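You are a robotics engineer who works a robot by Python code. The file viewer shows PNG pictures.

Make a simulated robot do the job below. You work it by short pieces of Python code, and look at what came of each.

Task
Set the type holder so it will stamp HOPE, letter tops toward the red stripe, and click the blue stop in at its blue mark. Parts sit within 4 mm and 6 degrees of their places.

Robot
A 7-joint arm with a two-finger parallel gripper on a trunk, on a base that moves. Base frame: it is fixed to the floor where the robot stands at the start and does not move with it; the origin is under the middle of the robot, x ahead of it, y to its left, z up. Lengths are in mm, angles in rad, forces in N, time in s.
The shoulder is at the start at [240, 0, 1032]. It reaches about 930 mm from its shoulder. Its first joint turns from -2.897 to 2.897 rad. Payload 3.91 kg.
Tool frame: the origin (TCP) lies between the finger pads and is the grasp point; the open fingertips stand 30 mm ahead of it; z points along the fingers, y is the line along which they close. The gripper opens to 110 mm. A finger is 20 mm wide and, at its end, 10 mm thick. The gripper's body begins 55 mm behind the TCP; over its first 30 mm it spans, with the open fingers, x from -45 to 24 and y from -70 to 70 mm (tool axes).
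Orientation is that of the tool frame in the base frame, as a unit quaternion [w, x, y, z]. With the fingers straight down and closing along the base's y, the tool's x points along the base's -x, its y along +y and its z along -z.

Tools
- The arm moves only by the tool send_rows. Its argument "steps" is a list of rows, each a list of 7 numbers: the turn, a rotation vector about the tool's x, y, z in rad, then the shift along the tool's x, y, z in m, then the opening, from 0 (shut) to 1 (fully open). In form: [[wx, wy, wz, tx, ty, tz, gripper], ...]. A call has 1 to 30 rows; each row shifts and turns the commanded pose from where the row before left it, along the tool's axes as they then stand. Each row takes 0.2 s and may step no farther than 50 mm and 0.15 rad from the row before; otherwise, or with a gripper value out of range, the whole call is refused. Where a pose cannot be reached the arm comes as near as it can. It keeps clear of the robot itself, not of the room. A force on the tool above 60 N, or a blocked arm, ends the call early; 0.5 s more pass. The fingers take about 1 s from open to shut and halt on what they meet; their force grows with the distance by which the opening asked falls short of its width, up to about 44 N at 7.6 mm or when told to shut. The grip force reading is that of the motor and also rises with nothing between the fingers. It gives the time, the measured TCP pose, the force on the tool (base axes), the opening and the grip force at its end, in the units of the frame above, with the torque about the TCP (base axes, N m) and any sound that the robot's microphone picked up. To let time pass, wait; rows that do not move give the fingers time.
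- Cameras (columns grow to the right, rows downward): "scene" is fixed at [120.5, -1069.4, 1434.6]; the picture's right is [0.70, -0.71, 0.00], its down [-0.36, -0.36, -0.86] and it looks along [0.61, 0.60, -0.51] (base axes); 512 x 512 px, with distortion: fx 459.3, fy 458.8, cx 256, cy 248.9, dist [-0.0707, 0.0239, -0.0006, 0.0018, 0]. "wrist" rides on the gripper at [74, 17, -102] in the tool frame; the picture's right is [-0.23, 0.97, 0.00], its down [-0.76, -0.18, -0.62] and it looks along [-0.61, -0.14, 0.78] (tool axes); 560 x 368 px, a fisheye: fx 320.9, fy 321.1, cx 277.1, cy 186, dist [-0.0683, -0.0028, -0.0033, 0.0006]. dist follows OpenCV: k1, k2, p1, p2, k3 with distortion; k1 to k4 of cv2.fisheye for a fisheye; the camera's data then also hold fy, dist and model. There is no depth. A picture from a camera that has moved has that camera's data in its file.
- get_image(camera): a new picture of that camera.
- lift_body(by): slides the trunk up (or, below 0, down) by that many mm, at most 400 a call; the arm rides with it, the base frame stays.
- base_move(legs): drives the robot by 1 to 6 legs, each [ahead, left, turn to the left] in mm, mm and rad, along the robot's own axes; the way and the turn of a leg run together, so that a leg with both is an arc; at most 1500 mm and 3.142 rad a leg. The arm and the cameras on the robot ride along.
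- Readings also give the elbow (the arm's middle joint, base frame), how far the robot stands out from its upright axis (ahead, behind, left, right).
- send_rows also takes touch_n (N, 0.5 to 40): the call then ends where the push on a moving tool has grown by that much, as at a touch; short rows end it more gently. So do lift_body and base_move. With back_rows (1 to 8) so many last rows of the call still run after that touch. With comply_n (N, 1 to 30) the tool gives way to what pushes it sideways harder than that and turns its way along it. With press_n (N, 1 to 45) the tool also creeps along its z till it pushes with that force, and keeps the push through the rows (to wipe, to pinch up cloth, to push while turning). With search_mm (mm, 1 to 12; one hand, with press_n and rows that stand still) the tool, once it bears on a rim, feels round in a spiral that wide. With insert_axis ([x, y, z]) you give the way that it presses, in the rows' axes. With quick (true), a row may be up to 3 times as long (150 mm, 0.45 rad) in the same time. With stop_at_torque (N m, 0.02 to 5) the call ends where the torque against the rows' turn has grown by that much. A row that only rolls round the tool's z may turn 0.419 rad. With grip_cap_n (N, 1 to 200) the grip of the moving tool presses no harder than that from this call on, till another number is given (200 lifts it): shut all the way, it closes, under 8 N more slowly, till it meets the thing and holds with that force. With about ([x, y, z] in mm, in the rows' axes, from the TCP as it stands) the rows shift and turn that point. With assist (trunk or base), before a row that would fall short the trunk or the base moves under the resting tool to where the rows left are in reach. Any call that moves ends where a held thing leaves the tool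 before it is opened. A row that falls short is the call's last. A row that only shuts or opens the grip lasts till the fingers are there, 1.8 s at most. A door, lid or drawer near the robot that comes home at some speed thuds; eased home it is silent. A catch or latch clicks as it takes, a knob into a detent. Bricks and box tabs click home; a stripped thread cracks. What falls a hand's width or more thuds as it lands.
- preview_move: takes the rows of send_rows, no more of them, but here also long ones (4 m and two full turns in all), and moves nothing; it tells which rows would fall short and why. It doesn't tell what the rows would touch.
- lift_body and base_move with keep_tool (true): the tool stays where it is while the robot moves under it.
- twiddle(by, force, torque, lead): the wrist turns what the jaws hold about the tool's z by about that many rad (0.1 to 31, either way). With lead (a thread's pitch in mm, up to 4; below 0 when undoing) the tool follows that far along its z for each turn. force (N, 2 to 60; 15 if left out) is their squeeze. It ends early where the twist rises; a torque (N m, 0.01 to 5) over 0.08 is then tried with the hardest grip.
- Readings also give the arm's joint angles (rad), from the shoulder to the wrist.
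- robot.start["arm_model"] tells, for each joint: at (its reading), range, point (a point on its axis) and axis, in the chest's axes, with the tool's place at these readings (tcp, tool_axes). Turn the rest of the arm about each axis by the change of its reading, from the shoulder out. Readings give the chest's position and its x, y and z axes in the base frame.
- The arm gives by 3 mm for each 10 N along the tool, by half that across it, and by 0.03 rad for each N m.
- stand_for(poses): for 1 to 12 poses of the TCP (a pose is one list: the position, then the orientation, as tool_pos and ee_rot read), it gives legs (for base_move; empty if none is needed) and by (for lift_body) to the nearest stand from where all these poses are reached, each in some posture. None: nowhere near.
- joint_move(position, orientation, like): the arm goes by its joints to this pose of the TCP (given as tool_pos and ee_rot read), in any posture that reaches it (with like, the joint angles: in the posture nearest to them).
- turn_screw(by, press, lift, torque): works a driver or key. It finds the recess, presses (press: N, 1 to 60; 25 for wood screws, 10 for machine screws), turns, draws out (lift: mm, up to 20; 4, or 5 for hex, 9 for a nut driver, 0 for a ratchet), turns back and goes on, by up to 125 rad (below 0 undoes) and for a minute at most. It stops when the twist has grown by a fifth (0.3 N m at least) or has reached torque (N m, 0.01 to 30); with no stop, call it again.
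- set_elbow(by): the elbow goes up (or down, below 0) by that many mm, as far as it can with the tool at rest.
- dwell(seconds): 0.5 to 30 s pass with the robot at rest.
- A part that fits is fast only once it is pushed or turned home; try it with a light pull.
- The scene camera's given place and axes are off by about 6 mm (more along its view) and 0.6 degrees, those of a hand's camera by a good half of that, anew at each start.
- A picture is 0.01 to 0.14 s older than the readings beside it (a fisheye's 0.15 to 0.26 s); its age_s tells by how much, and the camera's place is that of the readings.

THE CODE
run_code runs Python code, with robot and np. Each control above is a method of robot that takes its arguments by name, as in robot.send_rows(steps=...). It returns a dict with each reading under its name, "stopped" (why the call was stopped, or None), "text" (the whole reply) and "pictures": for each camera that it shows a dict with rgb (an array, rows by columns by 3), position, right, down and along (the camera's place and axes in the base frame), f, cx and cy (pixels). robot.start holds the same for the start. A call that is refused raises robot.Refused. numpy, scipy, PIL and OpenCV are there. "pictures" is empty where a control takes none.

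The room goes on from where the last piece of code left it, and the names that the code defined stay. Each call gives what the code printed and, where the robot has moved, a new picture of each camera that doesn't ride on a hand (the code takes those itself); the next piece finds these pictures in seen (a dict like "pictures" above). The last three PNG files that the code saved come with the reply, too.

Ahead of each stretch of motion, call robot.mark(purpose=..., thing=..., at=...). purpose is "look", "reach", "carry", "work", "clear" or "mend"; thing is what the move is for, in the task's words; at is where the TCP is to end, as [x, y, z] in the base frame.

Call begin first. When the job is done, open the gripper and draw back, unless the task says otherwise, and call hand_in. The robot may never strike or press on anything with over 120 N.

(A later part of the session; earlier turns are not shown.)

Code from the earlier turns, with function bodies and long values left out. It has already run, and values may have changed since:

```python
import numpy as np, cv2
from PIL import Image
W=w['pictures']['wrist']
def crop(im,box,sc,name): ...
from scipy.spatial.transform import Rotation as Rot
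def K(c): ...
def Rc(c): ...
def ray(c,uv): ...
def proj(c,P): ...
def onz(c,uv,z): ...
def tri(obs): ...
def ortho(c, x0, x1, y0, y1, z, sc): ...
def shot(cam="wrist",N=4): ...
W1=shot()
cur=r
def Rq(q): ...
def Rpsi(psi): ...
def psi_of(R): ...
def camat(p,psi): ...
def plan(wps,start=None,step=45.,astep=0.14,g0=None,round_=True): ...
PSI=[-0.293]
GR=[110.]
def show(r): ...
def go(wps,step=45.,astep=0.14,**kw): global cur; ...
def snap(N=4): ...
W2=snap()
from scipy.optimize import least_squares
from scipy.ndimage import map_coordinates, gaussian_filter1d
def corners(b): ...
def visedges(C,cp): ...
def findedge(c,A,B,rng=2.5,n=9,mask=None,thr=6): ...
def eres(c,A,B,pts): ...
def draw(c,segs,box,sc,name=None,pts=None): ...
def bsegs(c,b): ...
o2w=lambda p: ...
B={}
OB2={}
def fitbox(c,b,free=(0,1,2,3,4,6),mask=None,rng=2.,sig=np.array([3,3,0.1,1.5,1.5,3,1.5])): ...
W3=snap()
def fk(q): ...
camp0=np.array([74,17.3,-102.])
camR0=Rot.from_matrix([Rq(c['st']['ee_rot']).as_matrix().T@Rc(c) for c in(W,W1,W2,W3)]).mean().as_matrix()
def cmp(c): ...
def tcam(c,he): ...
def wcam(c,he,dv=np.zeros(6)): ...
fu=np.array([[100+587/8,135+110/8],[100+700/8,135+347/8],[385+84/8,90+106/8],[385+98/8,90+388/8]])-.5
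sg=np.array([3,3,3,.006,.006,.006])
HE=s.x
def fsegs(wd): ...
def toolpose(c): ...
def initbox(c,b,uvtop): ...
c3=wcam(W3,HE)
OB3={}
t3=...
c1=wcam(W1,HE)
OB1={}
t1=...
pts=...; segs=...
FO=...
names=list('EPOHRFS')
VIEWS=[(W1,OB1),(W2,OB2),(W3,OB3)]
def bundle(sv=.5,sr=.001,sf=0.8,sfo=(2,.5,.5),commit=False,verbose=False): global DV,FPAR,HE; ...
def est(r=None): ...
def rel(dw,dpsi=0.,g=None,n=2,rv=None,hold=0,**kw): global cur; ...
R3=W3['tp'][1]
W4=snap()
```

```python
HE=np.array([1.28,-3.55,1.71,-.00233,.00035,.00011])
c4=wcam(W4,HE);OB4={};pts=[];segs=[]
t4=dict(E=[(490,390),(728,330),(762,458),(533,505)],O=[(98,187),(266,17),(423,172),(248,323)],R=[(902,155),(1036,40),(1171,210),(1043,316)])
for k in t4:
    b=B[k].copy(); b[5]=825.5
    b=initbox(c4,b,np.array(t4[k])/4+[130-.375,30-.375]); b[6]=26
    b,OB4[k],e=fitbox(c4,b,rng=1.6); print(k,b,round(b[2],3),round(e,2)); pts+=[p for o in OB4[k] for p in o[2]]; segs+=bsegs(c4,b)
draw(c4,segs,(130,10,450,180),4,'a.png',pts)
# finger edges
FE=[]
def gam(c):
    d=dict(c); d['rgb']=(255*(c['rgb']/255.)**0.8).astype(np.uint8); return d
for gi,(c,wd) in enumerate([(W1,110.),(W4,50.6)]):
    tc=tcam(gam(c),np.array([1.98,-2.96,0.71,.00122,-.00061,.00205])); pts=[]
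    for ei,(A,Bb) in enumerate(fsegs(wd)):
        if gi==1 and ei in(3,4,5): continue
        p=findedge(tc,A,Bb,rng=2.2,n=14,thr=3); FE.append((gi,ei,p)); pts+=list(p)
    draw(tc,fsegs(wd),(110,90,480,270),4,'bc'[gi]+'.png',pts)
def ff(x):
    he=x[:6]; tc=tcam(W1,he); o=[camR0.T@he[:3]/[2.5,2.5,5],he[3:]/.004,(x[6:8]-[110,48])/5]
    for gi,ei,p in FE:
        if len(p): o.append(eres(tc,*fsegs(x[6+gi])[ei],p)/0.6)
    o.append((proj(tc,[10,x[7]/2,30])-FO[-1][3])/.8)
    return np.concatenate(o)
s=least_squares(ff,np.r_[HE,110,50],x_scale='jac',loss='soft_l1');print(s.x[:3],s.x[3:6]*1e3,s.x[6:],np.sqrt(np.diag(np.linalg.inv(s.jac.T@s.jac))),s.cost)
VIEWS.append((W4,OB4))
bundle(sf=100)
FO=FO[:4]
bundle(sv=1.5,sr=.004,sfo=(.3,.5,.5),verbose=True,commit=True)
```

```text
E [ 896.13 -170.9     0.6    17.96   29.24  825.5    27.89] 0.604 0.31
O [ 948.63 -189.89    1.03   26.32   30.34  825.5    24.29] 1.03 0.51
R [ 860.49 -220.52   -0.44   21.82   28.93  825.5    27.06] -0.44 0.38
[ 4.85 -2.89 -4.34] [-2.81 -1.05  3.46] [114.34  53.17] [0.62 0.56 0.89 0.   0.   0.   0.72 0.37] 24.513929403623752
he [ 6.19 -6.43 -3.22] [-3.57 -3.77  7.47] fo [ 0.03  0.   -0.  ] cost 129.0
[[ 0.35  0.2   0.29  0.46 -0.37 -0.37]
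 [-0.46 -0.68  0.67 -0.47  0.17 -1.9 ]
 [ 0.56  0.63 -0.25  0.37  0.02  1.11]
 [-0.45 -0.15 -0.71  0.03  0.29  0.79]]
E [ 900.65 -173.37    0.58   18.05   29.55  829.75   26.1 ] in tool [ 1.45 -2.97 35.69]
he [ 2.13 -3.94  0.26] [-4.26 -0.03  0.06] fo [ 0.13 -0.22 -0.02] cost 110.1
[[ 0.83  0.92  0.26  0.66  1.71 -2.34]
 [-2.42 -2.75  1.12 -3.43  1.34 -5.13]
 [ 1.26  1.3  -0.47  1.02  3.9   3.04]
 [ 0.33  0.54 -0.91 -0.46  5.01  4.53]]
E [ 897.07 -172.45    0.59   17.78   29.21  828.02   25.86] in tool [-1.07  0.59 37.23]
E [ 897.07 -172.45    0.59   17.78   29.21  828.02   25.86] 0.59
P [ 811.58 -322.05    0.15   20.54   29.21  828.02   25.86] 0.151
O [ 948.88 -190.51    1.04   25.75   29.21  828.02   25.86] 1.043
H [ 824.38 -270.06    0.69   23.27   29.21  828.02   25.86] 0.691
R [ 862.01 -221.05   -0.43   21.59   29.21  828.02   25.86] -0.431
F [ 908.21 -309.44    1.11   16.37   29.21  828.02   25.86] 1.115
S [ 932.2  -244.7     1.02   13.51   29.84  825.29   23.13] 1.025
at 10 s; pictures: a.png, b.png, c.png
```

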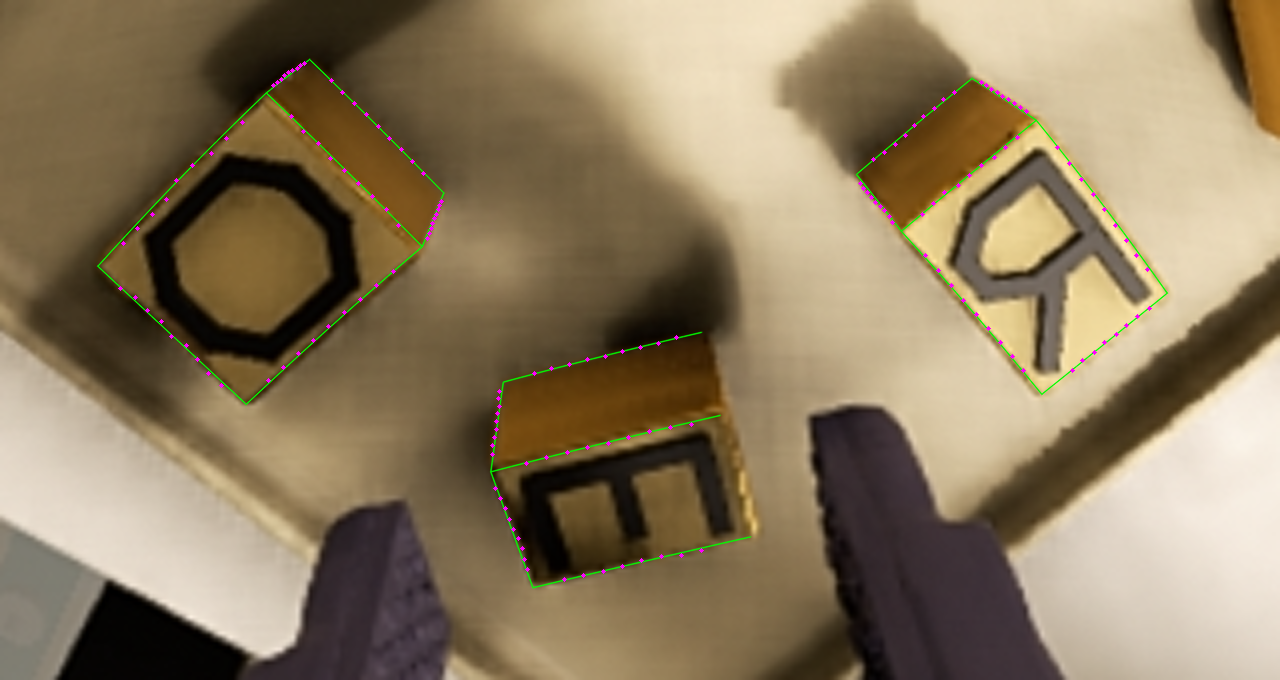

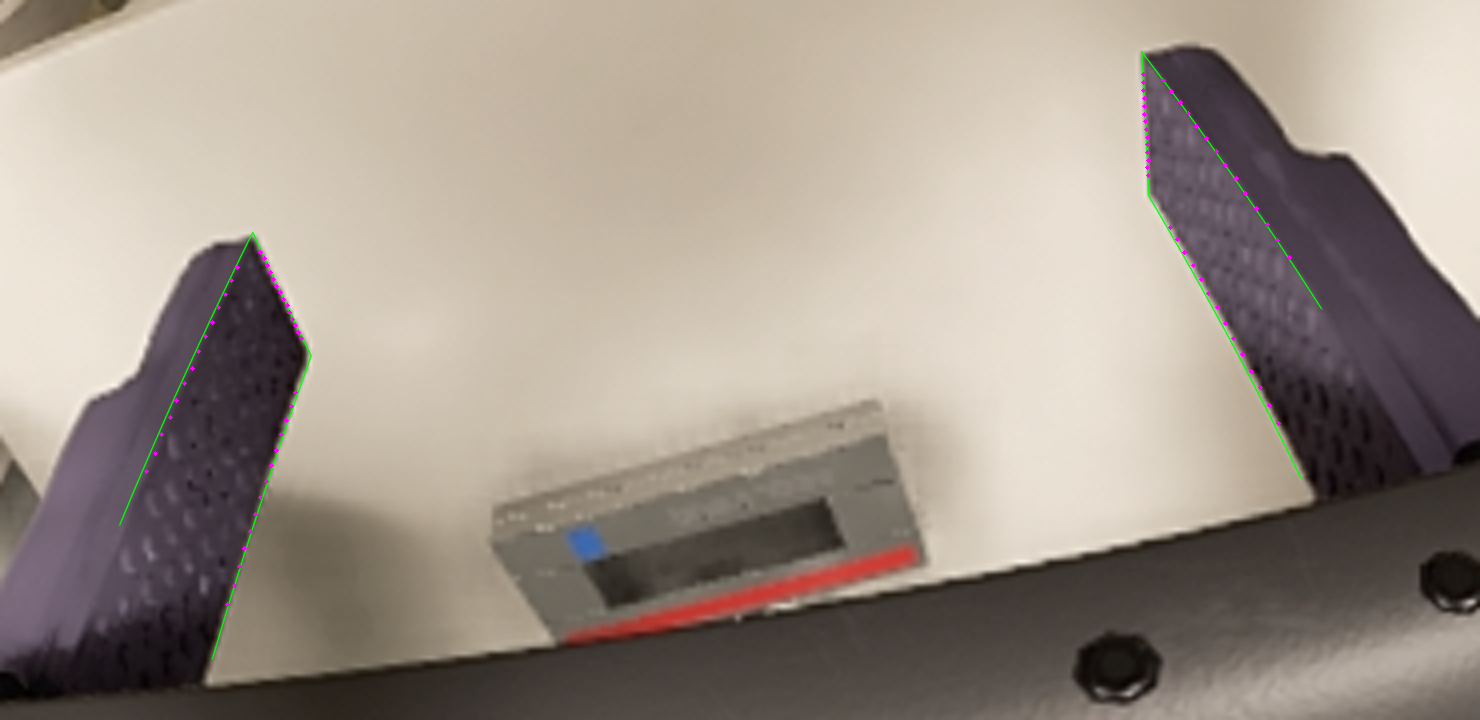

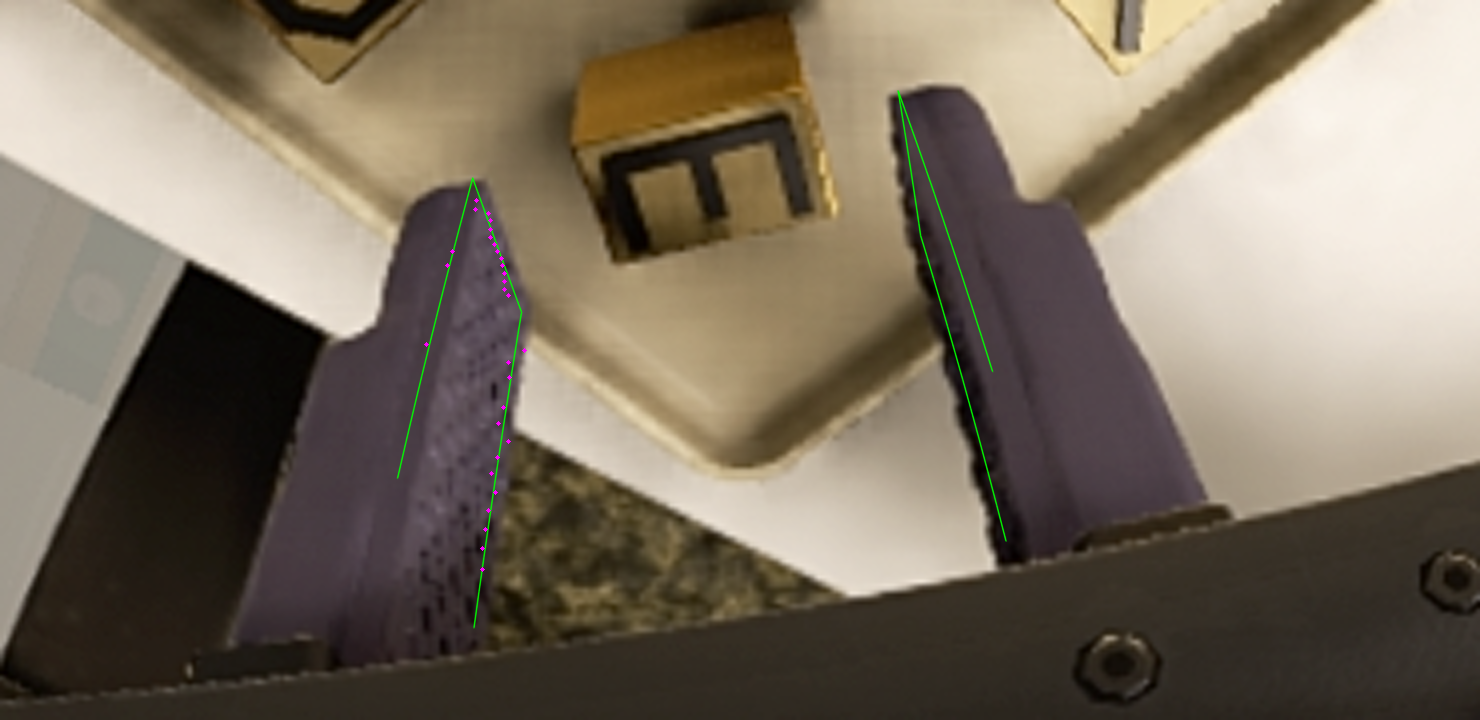

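```python
HE=np.array([5.0,-2.9,-4.3,-.0028,-.001,.0035])
R4=W4['tp'][1]
rel(R4@np.array([1.0,0.8,0])+[0,0,-13],dpsi=0.025,n=3)
W5=snap(); W5['tp']=toolpose(W5)
cur=robot.send_rows(steps=[[0,0,0,0,0,0,0.]],grip_cap_n=30); GR[0]=0; show(cur)
W6=snap(); W6['tp']=toolpose(W6)
crop(W5['rgb'],(130,30,450,290),4,'a.png');crop(gam(W6)['rgb'],(200,80,380,220),7,'b.png')
```

```text
t 11.1 pos [896.6, -175.3, 852.8] psi 2.1544 tilt [-0.0035, 0.0019, -0.0] F [-0.6, -0.7, -1.5] T [0.0, -0.01, -0.01] w 46.9 gf 0.0 
 q [-1.477, 1.717, 1.644, 1.625, 1.424, 1.491, 0.557] elbow [555.3, -57.5, 1082.2] stopped: None
   joints allow a turn about the tool's z of [2.443, -3.491]
cam in tool [  74.81   15.48 -102.3 ]
t 12.3 pos [896.7, -175.4, 852.8] psi 2.1633 tilt [-0.0035, 0.0019, -0.0] F [0.4, -1.2, 0.7] T [0.01, -0.03, -0.01] w 29.4 gf 29.5 
 q [-1.477, 1.717, 1.644, 1.625, 1.424, 1.491, 0.548] elbow [555.3, -57.5, 1082.2] stopped: None
   mean force [-0.06, 0.06, 0.08]
   joints allow a turn about the tool's z of [2.443, -3.491]
cam in tool [  74.36   17.14 -102.4 ]
at 12 s; pictures: scene, a.png, b.png
```

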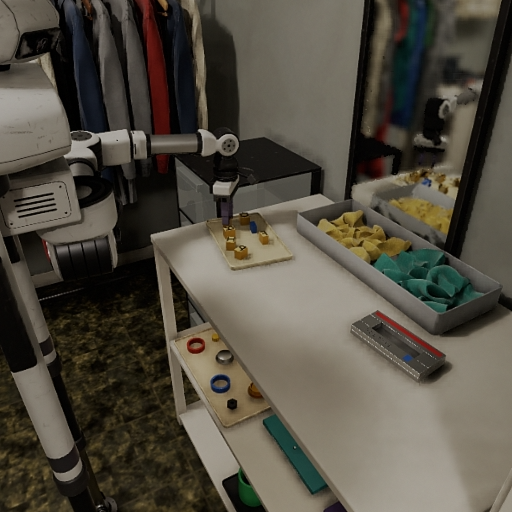

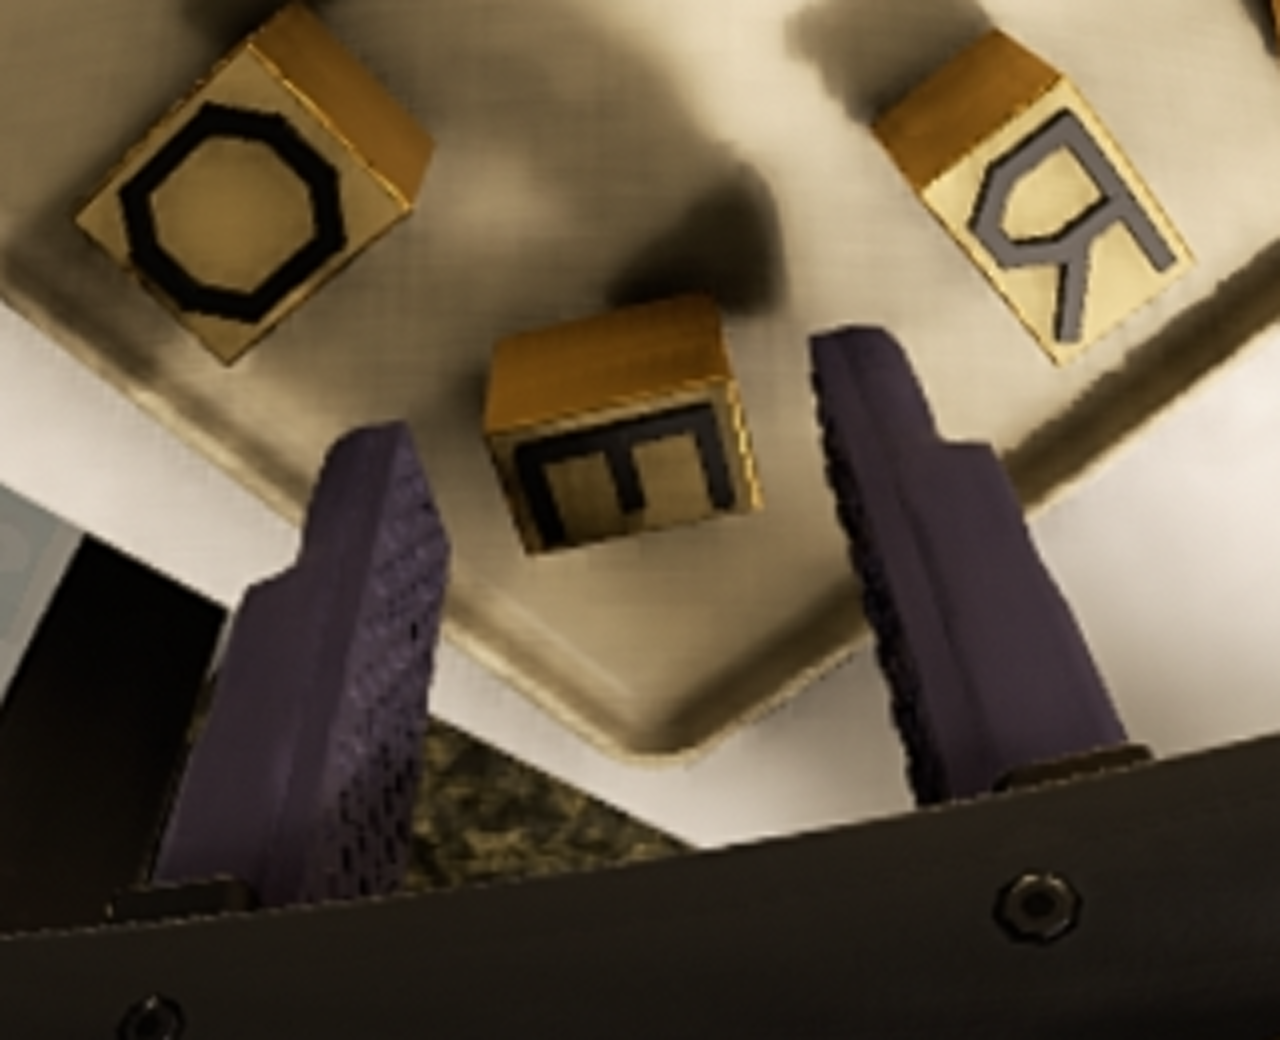

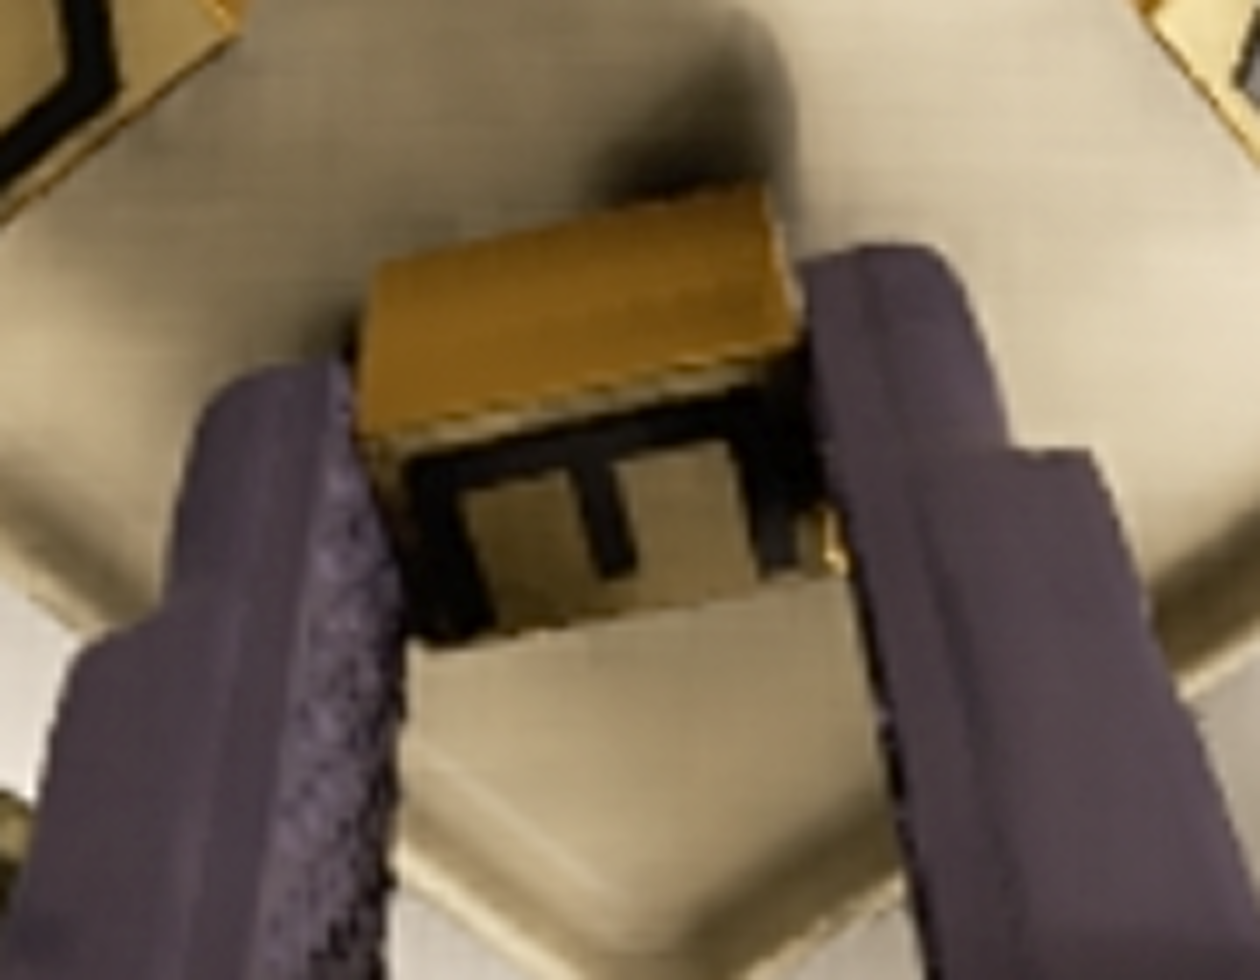

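```python
c1=wcam(W1,HE)
sl=onz(c1,np.array([(822,305),(872,420),(333,563),(273,455)])/9+[225-.44,180-.44],821); print(sl)
ax=(sl[0]+sl[1]-sl[2]-sl[3])/2; L=np.linalg.norm(ax); ax/=L; psiH=np.arctan2(ax[1],ax[0]); print(L,psiH)
tg=(sl[0]+sl[1])/2-ax*14; print(tg)
robot.mark(purpose="carry",thing="type piece E",at=[float(tg[0]),float(tg[1]),856])
p=est()[0]
go([([p[0],p[1],880],PSI[0],0),([p[0]-10,p[1]-50,912],PSI[0]-0.07,0),([tg[0]+8,tg[1]+50,908],psiH+0.06,0),([tg[0],tg[1],890],psiH,0)])
W7=snap(); W7['tp']=toolpose(W7); cmp(W7)
crop(W7['rgb'],(0,0,560,368),2,'a.png');crop(gam(W7)['rgb'],(150,0,430,240),5,'b.png')
```

```text
[[ 788.83 -731.22  821.  ]
 [ 820.91 -735.93  821.  ]
 [ 803.65 -844.82  821.  ]
 [ 771.65 -838.15  821.  ]]
109.27439346545049 1.4125694950461332
[ 802.66 -747.4   821.  ]
t 16.0 pos [799.2, -747.8, 887.9] psi 1.4051 tilt [0.0039, -0.0046, -0.0] F [-0.2, 0.4, -1.0] T [-0.02, 0.0, 0.0] w 29.3 gf 30.0 
 q [-0.342, 1.796, 1.639, 1.571, 1.349, 1.508, 0.229] elbow [740.2, -390.9, 1111.2] stopped: None
   joints allow a turn about the tool's z of [2.793, -3.316]
cam in tool [  72.96   17.33 -103.2 ]
read [ 799.2 -747.8  887.9] cam [ 799.24 -746.77  889.07] fk [ 799.33 -746.73  887.96] chest [293.6, -343.0, 1031.1] drot cam [-0.05  0.93  0.07] fk [ 0.3   0.96 -1.4 ]
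at 16 s; pictures: scene, a.png, b.png
```

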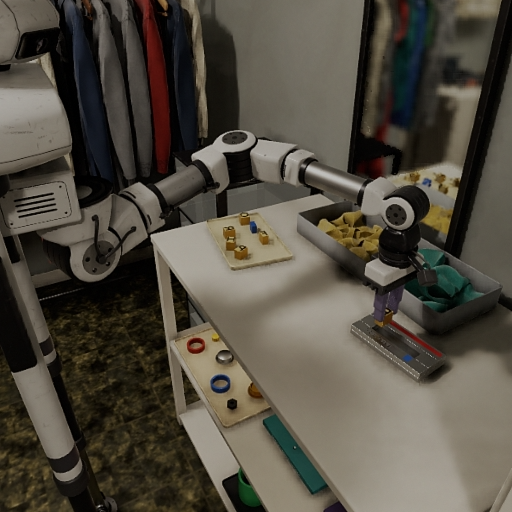

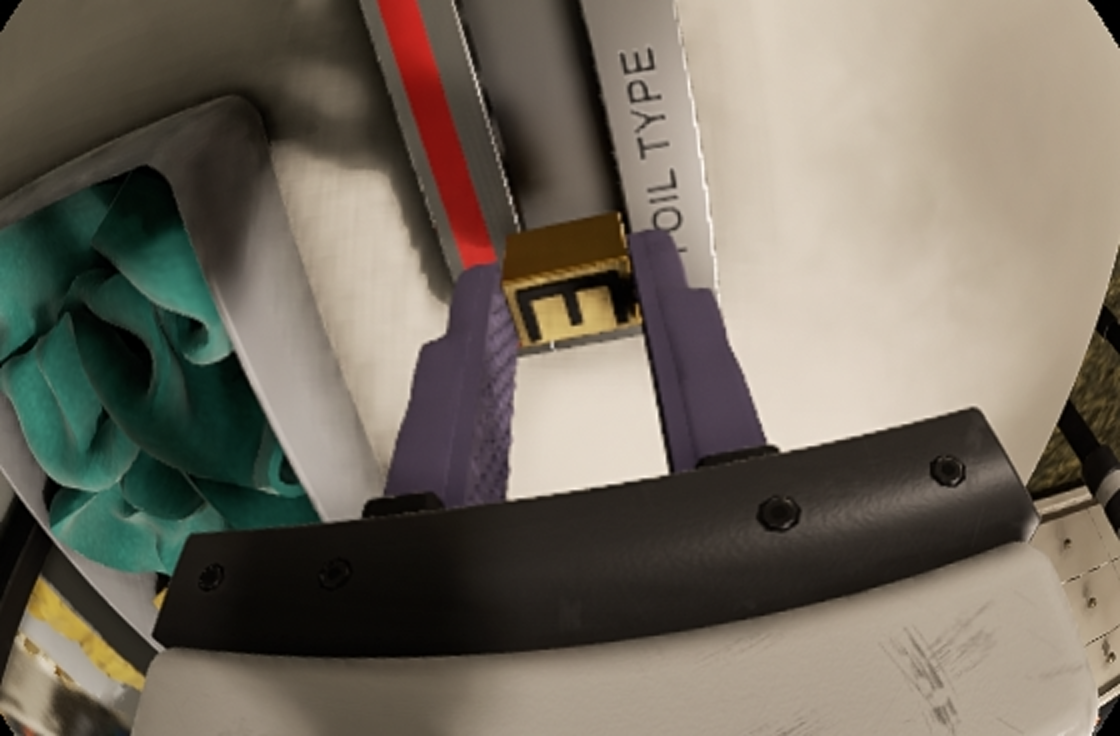

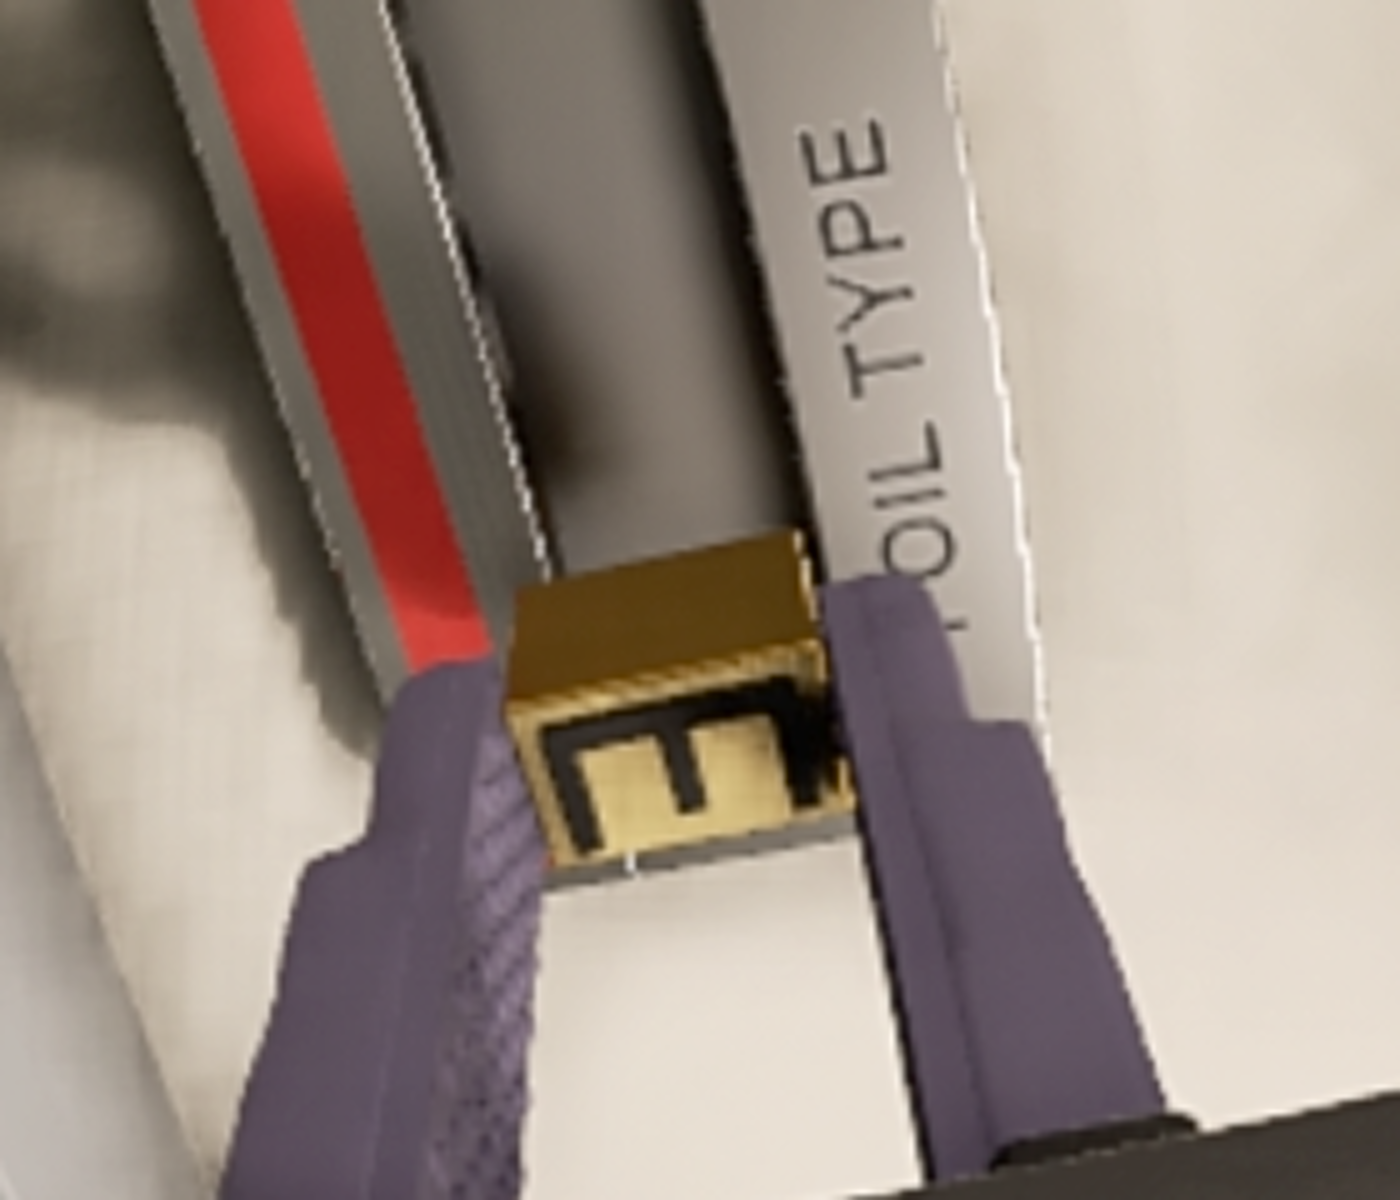

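```python
def hframe(h):
    x,y,z,ps=h; u=np.array([np.cos(ps),np.sin(ps),0]); v=np.array([np.sin(ps),-np.cos(ps),0]); return np.array([x,y,z]),-u,v   # s from left end to right; v toward stripe
def h2w(h,s,v,dz=0.):
    o,es,ev=hframe(h); return o+np.asarray(s,float)[...,None]*es+np.asarray(v,float)[...,None]*ev+np.array([0,0,dz])
def w2h(h,P):
    o,es,ev=hframe(h); return (np.asarray(P)-o)@np.stack([es,ev,[0,0,1]],1)
def hortho(c,h,dz=0,s0=-40,s1=150,v0=-50,v1=50,sc=6,grid=True):
    Sg,Vg=np.meshgrid(np.arange(s0,s1,1/sc),np.arange(v1,v0,-1/sc))
    uv=proj(c,h2w(h,Sg.ravel(),Vg.ravel(),dz)).astype(np.float32)
    im=cv2.remap(np.ascontiguousarray(c['rgb']),uv[:,0].reshape(Sg.shape),uv[:,1].reshape(Sg.shape),cv2.INTER_CUBIC)
    if grid:
        for s in range(int(np.ceil(s0/10))*10,int(s1),10):
            for v in range(int(np.ceil(v0/5))*5,int(v1),5): cv2.circle(im,(int((s-s0)*sc),int((v1-v)*sc)),2 if s==0 or v==0 else 1,(0,255,0),-1)
    return im
H0=np.array([*(sl[0]+sl[1])/2,psiH])
c7=wcam(W7,HE)
Image.fromarray(np.vstack([hortho(c1,H0),hortho(c7,H0)])).save('a.png')
def prof(c,h,s0,s1,dz=0,thr=6):
    im=hortho(c,h,dz,s0,s1,-55,55,10,False).astype(float).mean(1); g=np.linalg.norm(gaussian_filter1d(im,2,axis=0,order=1),axis=1)*10; sg_=np.sign(gaussian_filter1d(im.sum(1),2,order=1))
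    return [(round(55-i/10,1),int(g[i]*sg_[i])) for i in range(1,len(g)-1) if g[i]>g[i-1] and g[i]>=g[i+1] and g[i]>thr]
print(prof(c1,H0,5,30));print(prof(c1,H0,35,60))
print(prof(c7,H0,5,25,thr=15));print(prof(c7,H0,25,45,thr=15));print(prof(c7,H0,45,65,thr=15))
def held(c,k,off=(0.5,0,20.5),d=29.6,h=26.3,w=None,name='b.png',free=(0,1,2,3,5,6)):
    p,R=c['tp']; cc=wcam(gam(c),HE); P=p+R@np.array(off)
    b=np.array([P[0],P[1],psi_of(Rot.from_matrix(R))-np.pi/2,w or B[k][3]+.3,d,P[2],h])
    b,ob,e=fitbox(cc,b,free=free,rng=2.5)
    draw(cc,bsegs(cc,b),(220,80,360,200),8,name,[p_ for o in ob for p_ in o[2]])
    print(k,b,'psi-eq %.3f'%(b[2]+np.pi/2),'tool',R.T@(np.array([b[0],b[1],b[5]])-p),round(e,2)); return b
b=held(W7,'E'); print(w2h(H0,corners(b)))
```

```text
[(52.6, -8), (46.3, 43), (40.5, -18), (37.0, -15), (26.1, 16), (16.3, -26), (-15.1, 21), (-39.6, 19)]
[(49.1, -6), (43.2, 31), (36.3, -15), (25.2, -15), (15.1, -19), (-15.6, 18), (-40.3, 21)]
[(44.7, -75), (36.4, 78), (31.5, -48), (21.0, 45), (12.2, 80), (11.1, -113), (9.3, 34), (-16.6, -16), (-17.8, 49), (-18.9, -88), (-21.2, 155), (-28.1, -51), (-29.2, 39), (-35.5, -90), (-36.8, 113), (-44.8, 87), (-45.8, -109), (-46.8, 16)]
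[(44.4, -70), (36.1, 97), (34.9, -26), (31.0, -53), (20.8, 47), (11.9, 127), (10.8, -179), (-15.4, -23), (-16.0, -24), (-17.5, -31), (-21.4, 148), (-28.2, -67), (-29.4, 51), (-37.1, 27), (-45.0, 94), (-46.0, -113), (-47.1, 15)]
[(35.6, 82), (30.8, -58), (20.5, 49), (11.5, 156), (10.5, -204), (9.1, 15), (-15.4, -23), (-17.6, -32), (-21.7, 150), (-28.6, -98), (-29.8, 91), (-32.4, -81), (-33.8, 83), (-36.2, -57), (-37.3, 77), (-45.3, 87), (-46.2, -83), (-47.0, 26)]
E [ 798.7  -747.03   -0.17   19.15   29.6   868.08   24.27] psi-eq 1.404 tool [ 0.15  0.64 20.2 ] 0.39
[[  4.81  10.91  47.08]
 [  4.55 -18.69  47.08]
 [ 23.7  -18.85  47.08]
 [ 23.95  10.75  47.08]
 [  4.81  10.91  22.81]
 [  4.55 -18.69  22.81]
 [ 23.7  -18.85  22.81]
 [ 23.95  10.75  22.81]]
at 16 s; pictures: a.png, b.png
```

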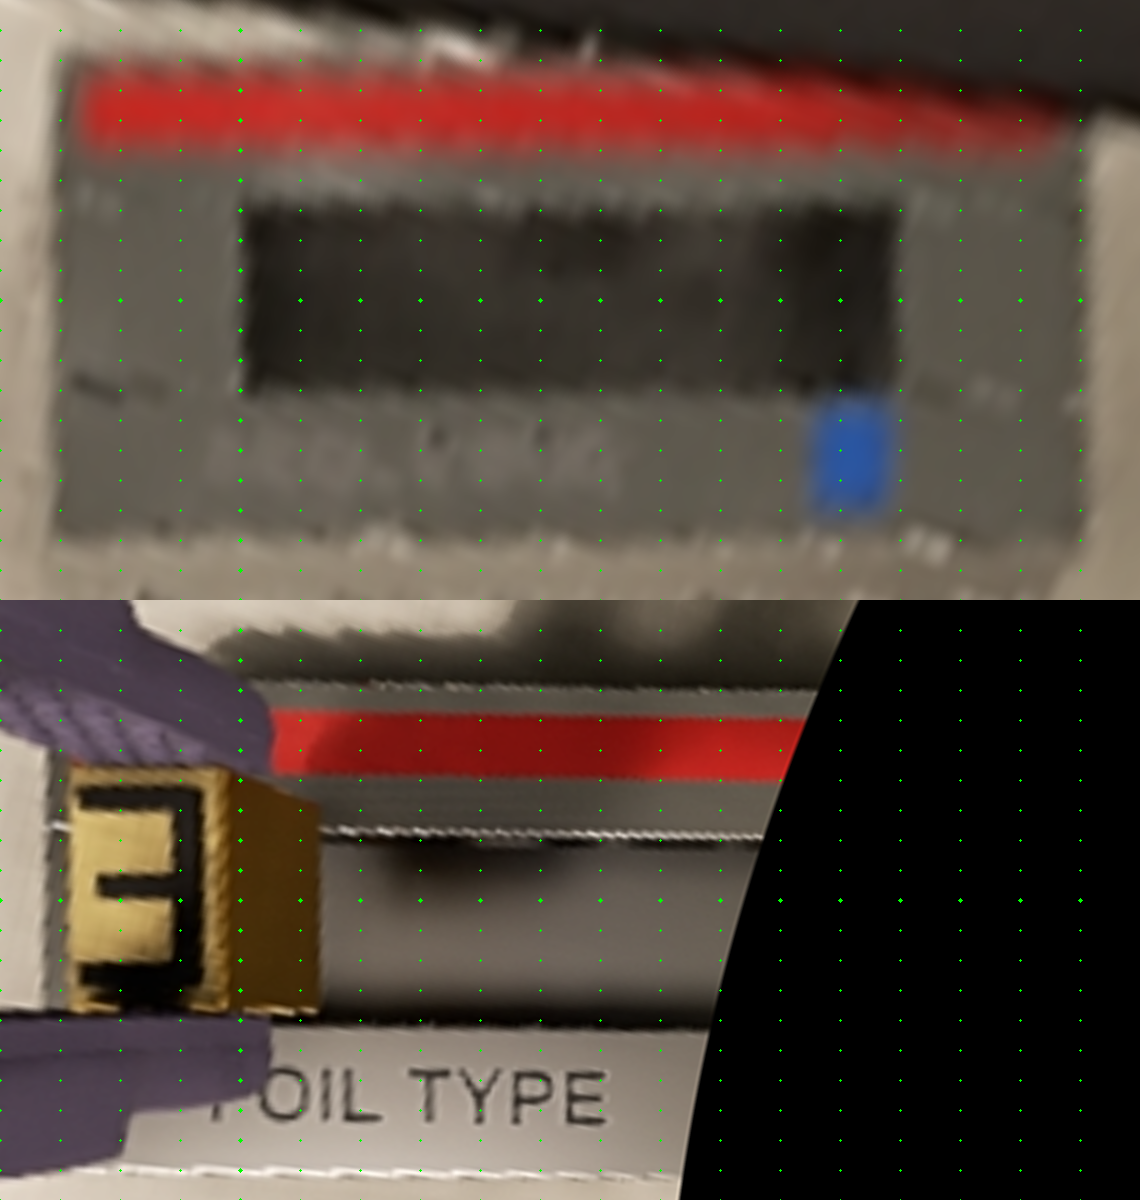

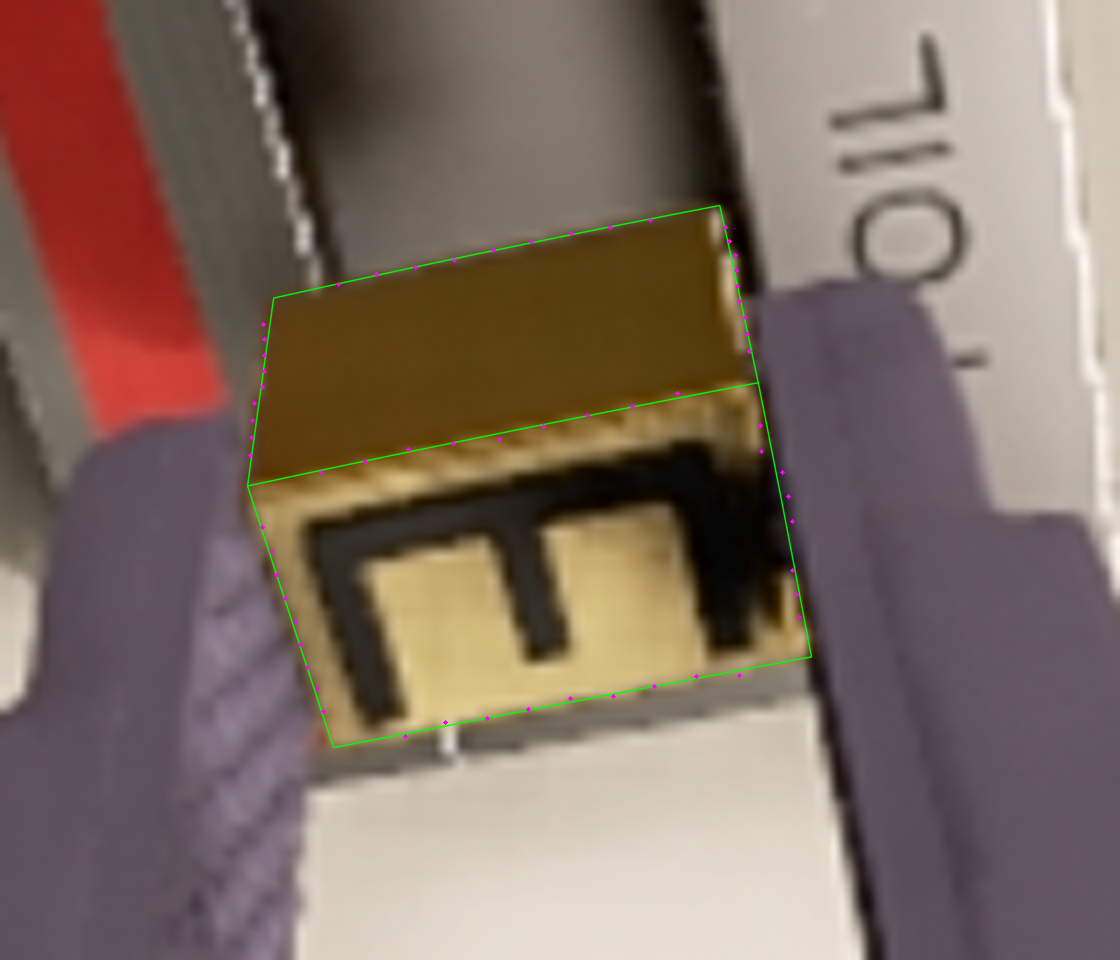

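```python
o,es,ev=hframe(H0)
rel(-2*es-1.5*ev+[0,0,-16],n=3,touch_n=4)
def snp():
    c=snap(); c['tp']=toolpose(c); return c
W8=snp(); c8=wcam(W8,HE)
H1=np.array([*(h2w(H0,0,-4.9))[:2],822,1.3996])
for a in((25,40),(40,55),(55,70)): print(prof(c8,H1,*a,thr=30))
b=held(W8,'E',d=29.9); print(w2h(H1,corners(b))[4:], 'cam',w2h(H1,c8['position']))
Image.fromarray(hortho(gam(c8),H1)).save('a.png')
```

```text
t 17.0 pos [797.4, -743.1, 873.6] psi 1.4051 tilt [0.0039, -0.0046, -0.0] F [-0.1, 0.8, -0.9] T [-0.01, 0.03, -0.02] w 29.3 gf 29.5 
 q [-0.349, 1.778, 1.656, 1.588, 1.368, 1.485, 0.218] elbow [743.7, -387.7, 1103.8] stopped: None
   joints allow a turn about the tool's z of [2.793, -3.316]
cam in tool [  74.97   14.77 -102.3 ]
[(48.5, -59), (41.0, 97), (36.1, -63), (25.8, 55), (16.9, 187), (15.9, -230), (13.8, -33), (-12.2, -34), (-16.2, 180), (-23.1, -101), (-24.2, 79), (-31.6, 33), (-39.8, 94), (-40.7, -119)]
[(41.1, 100), (36.2, -68), (25.9, 54), (17.0, 148), (16.0, -202), (-12.0, -36), (-16.1, 180), (-23.0, -101), (-24.2, 74), (-27.1, -65), (-28.2, 75), (-31.6, 51), (-39.7, 102), (-40.5, -124)]
[(41.1, 103), (36.3, -76), (26.0, 62), (17.1, 263), (16.2, -284), (14.1, 38), (-11.7, -31), (-15.9, 142), (-23.0, -51), (-24.0, 61), (-26.7, -55), (-27.8, 56), (-30.5, -64), (-31.6, 74), (-39.6, 84), (-40.4, -67), (-41.1, 30)]
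E [ 798.58 -743.89   -0.17   19.08   29.9   852.98   24.92] psi-eq 1.403 tool [-0.12 -0.01 20.52] 0.53
[[  1.59  15.38   6.06]
 [  1.68 -14.52   6.06]
 [ 20.75 -14.47   6.06]
 [ 20.66  15.43   6.06]] cam [ 90.92 -13.88 157.41]
at 17 s; pictures: scene, b.png, a.png
```

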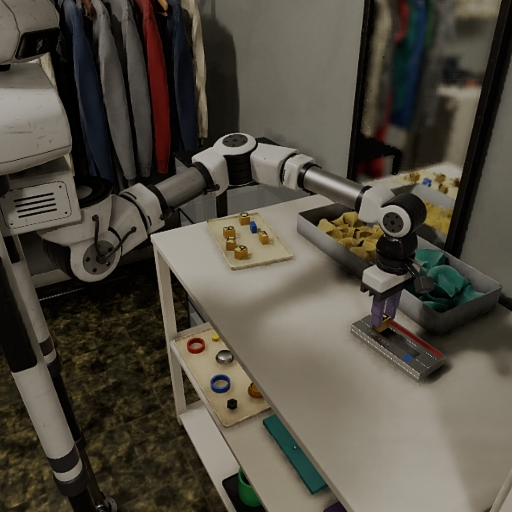

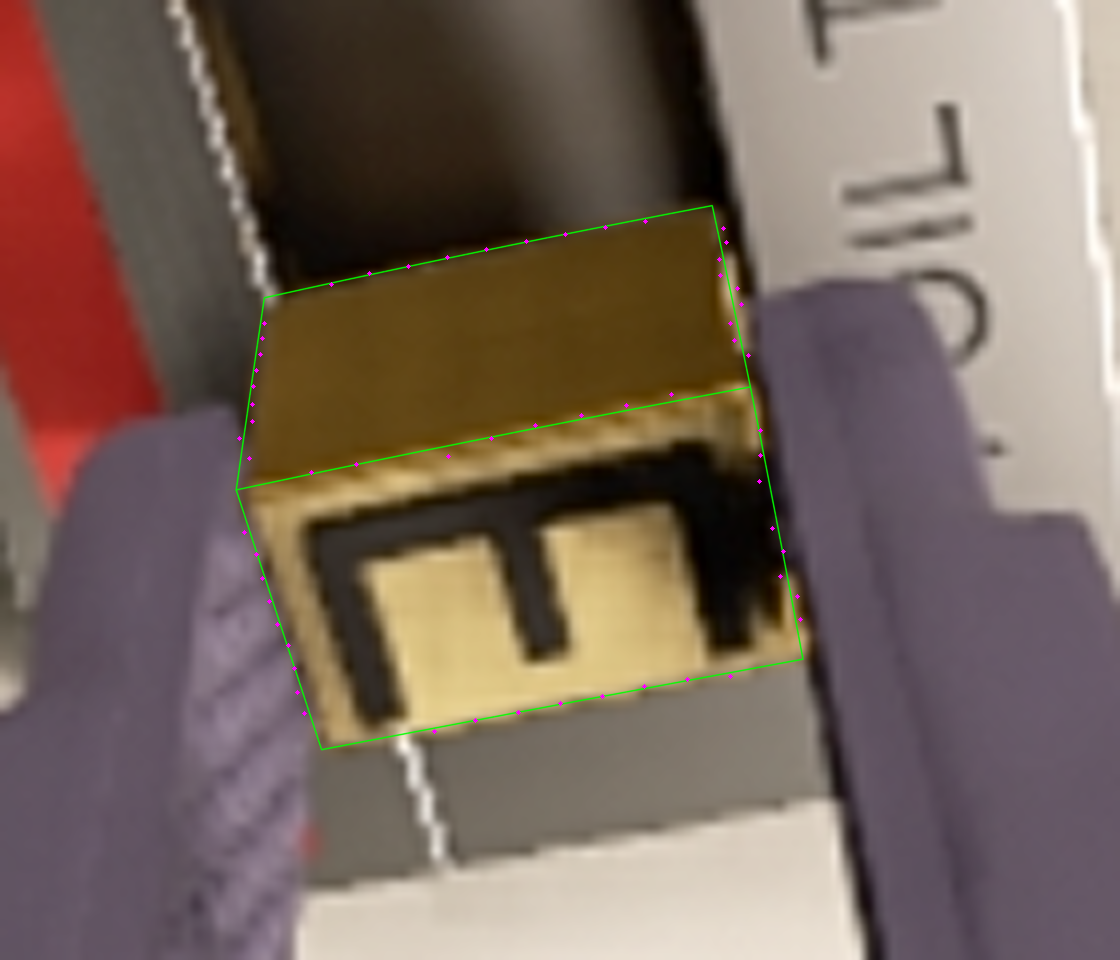

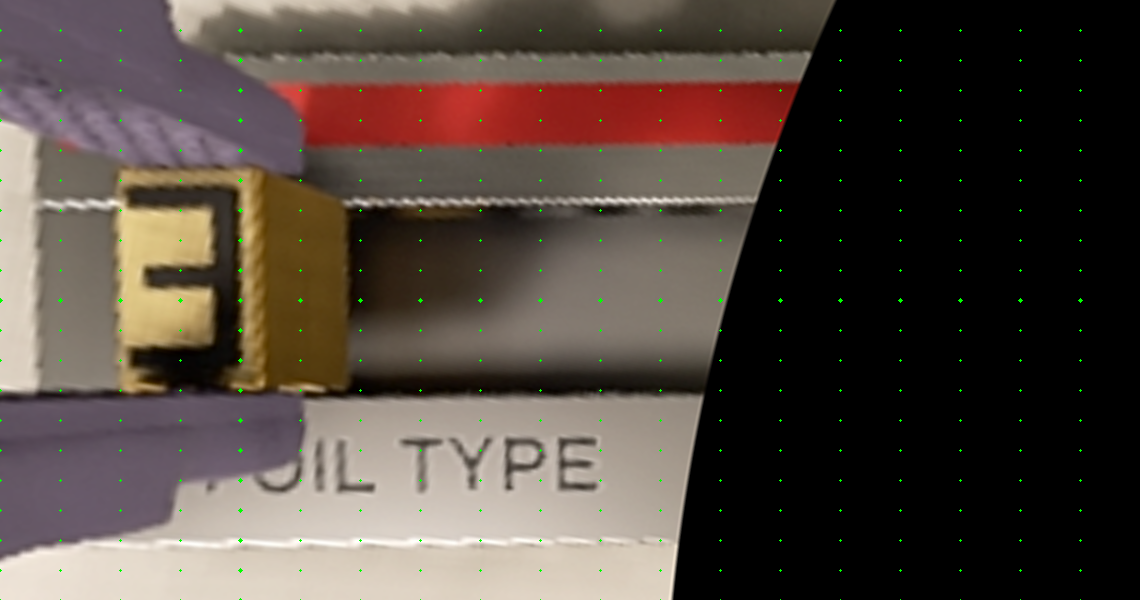

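```python
def seq(ds,g=None,**kw):
    """list of base-frame shifts"""
    global cur
    R=est()[1]; g=GR[0] if g is None else g
    rows=[[0.,0.,0.,*[float(a) for a in R.inv().apply(np.array(d,float))/1000],g/110] for d in ds]
    cur=robot.send_rows(steps=rows,**kw); GR[0]=g; show(cur); return cur
o,es,ev=hframe(H1); dz=np.array([0,0,1.])
seq([-2.5*dz]*3+[-2.5*dz-0.5*es]*3+[-1.2*dz]*8,touch_n=3)
W9=snp(); c9=wcam(W9,HE); cmp(W9)
for a in((30,45),(45,60)): print(prof(c9,H1,*a,thr=30))
b=held(W9,'E',d=29.9); print(w2h(H1,corners(b))[4:], 'cam',w2h(H1,c9['position']))
Image.fromarray(hortho(gam(c9),H1)).save('a.png')
```

```text
t 18.8 pos [798.7, -745.3, 861.6] psi 1.4051 tilt [0.0011, -0.0043, -0.0] F [-1.0, -0.5, 0.4] T [-0.03, 0.0, -0.04] w 29.3 gf 29.5 
 q [-0.349, 1.765, 1.672, 1.592, 1.382, 1.47, 0.216] elbow [743.3, -389.1, 1097.3] stopped: stopped in row 7: the force on the tool changed by as much as was asked; the commanded pose now lies on the row's line, as far along as the tool got
   joints allow a turn about the tool's z of [2.793, -3.316]
   stopped in row 7 the force on the tool changed by as much as was asked; the commanded pose now lies on the row's line, as far along as the tool got
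cam in tool [  73.3    16.39 -102.  ]
read [ 798.7 -745.3  861.6] cam [ 799.62 -744.62  861.66] fk [ 798.76 -743.73  861.67] chest [293.5, -342.9, 1031.1] drot cam [0.98 0.2  1.03] fk [1.82 0.14 2.04]
[(50.8, -31), (49.5, -35), (43.1, 115), (38.1, -65), (27.5, 59), (18.5, 232), (17.5, -274), (-15.3, 198), (-22.2, -78), (-23.4, 53), (-31.1, 55), (-39.2, 86), (-40.1, -138)]
[(43.2, 106), (38.3, -86), (27.7, 56), (18.5, 201), (17.7, -255), (-10.6, -34), (-15.1, 158), (-22.2, -147), (-23.3, 134), (-26.1, -121), (-27.3, 123), (-29.8, -90), (-30.9, 121), (-39.1, 89), (-39.9, -127)]
E [ 799.26 -744.44   -0.16   19.18   29.9   841.18   24.61] psi-eq 1.416 tool [-0.02 -0.17 20.47] 0.42
[[  1.77  16.02  -5.44]
 [  2.25 -13.88  -5.44]
 [ 21.43 -13.57  -5.44]
 [ 20.95  16.33  -5.44]] cam [ 91.05 -13.32 145.68]
at 19 s; pictures: scene, b.png, a.png
```

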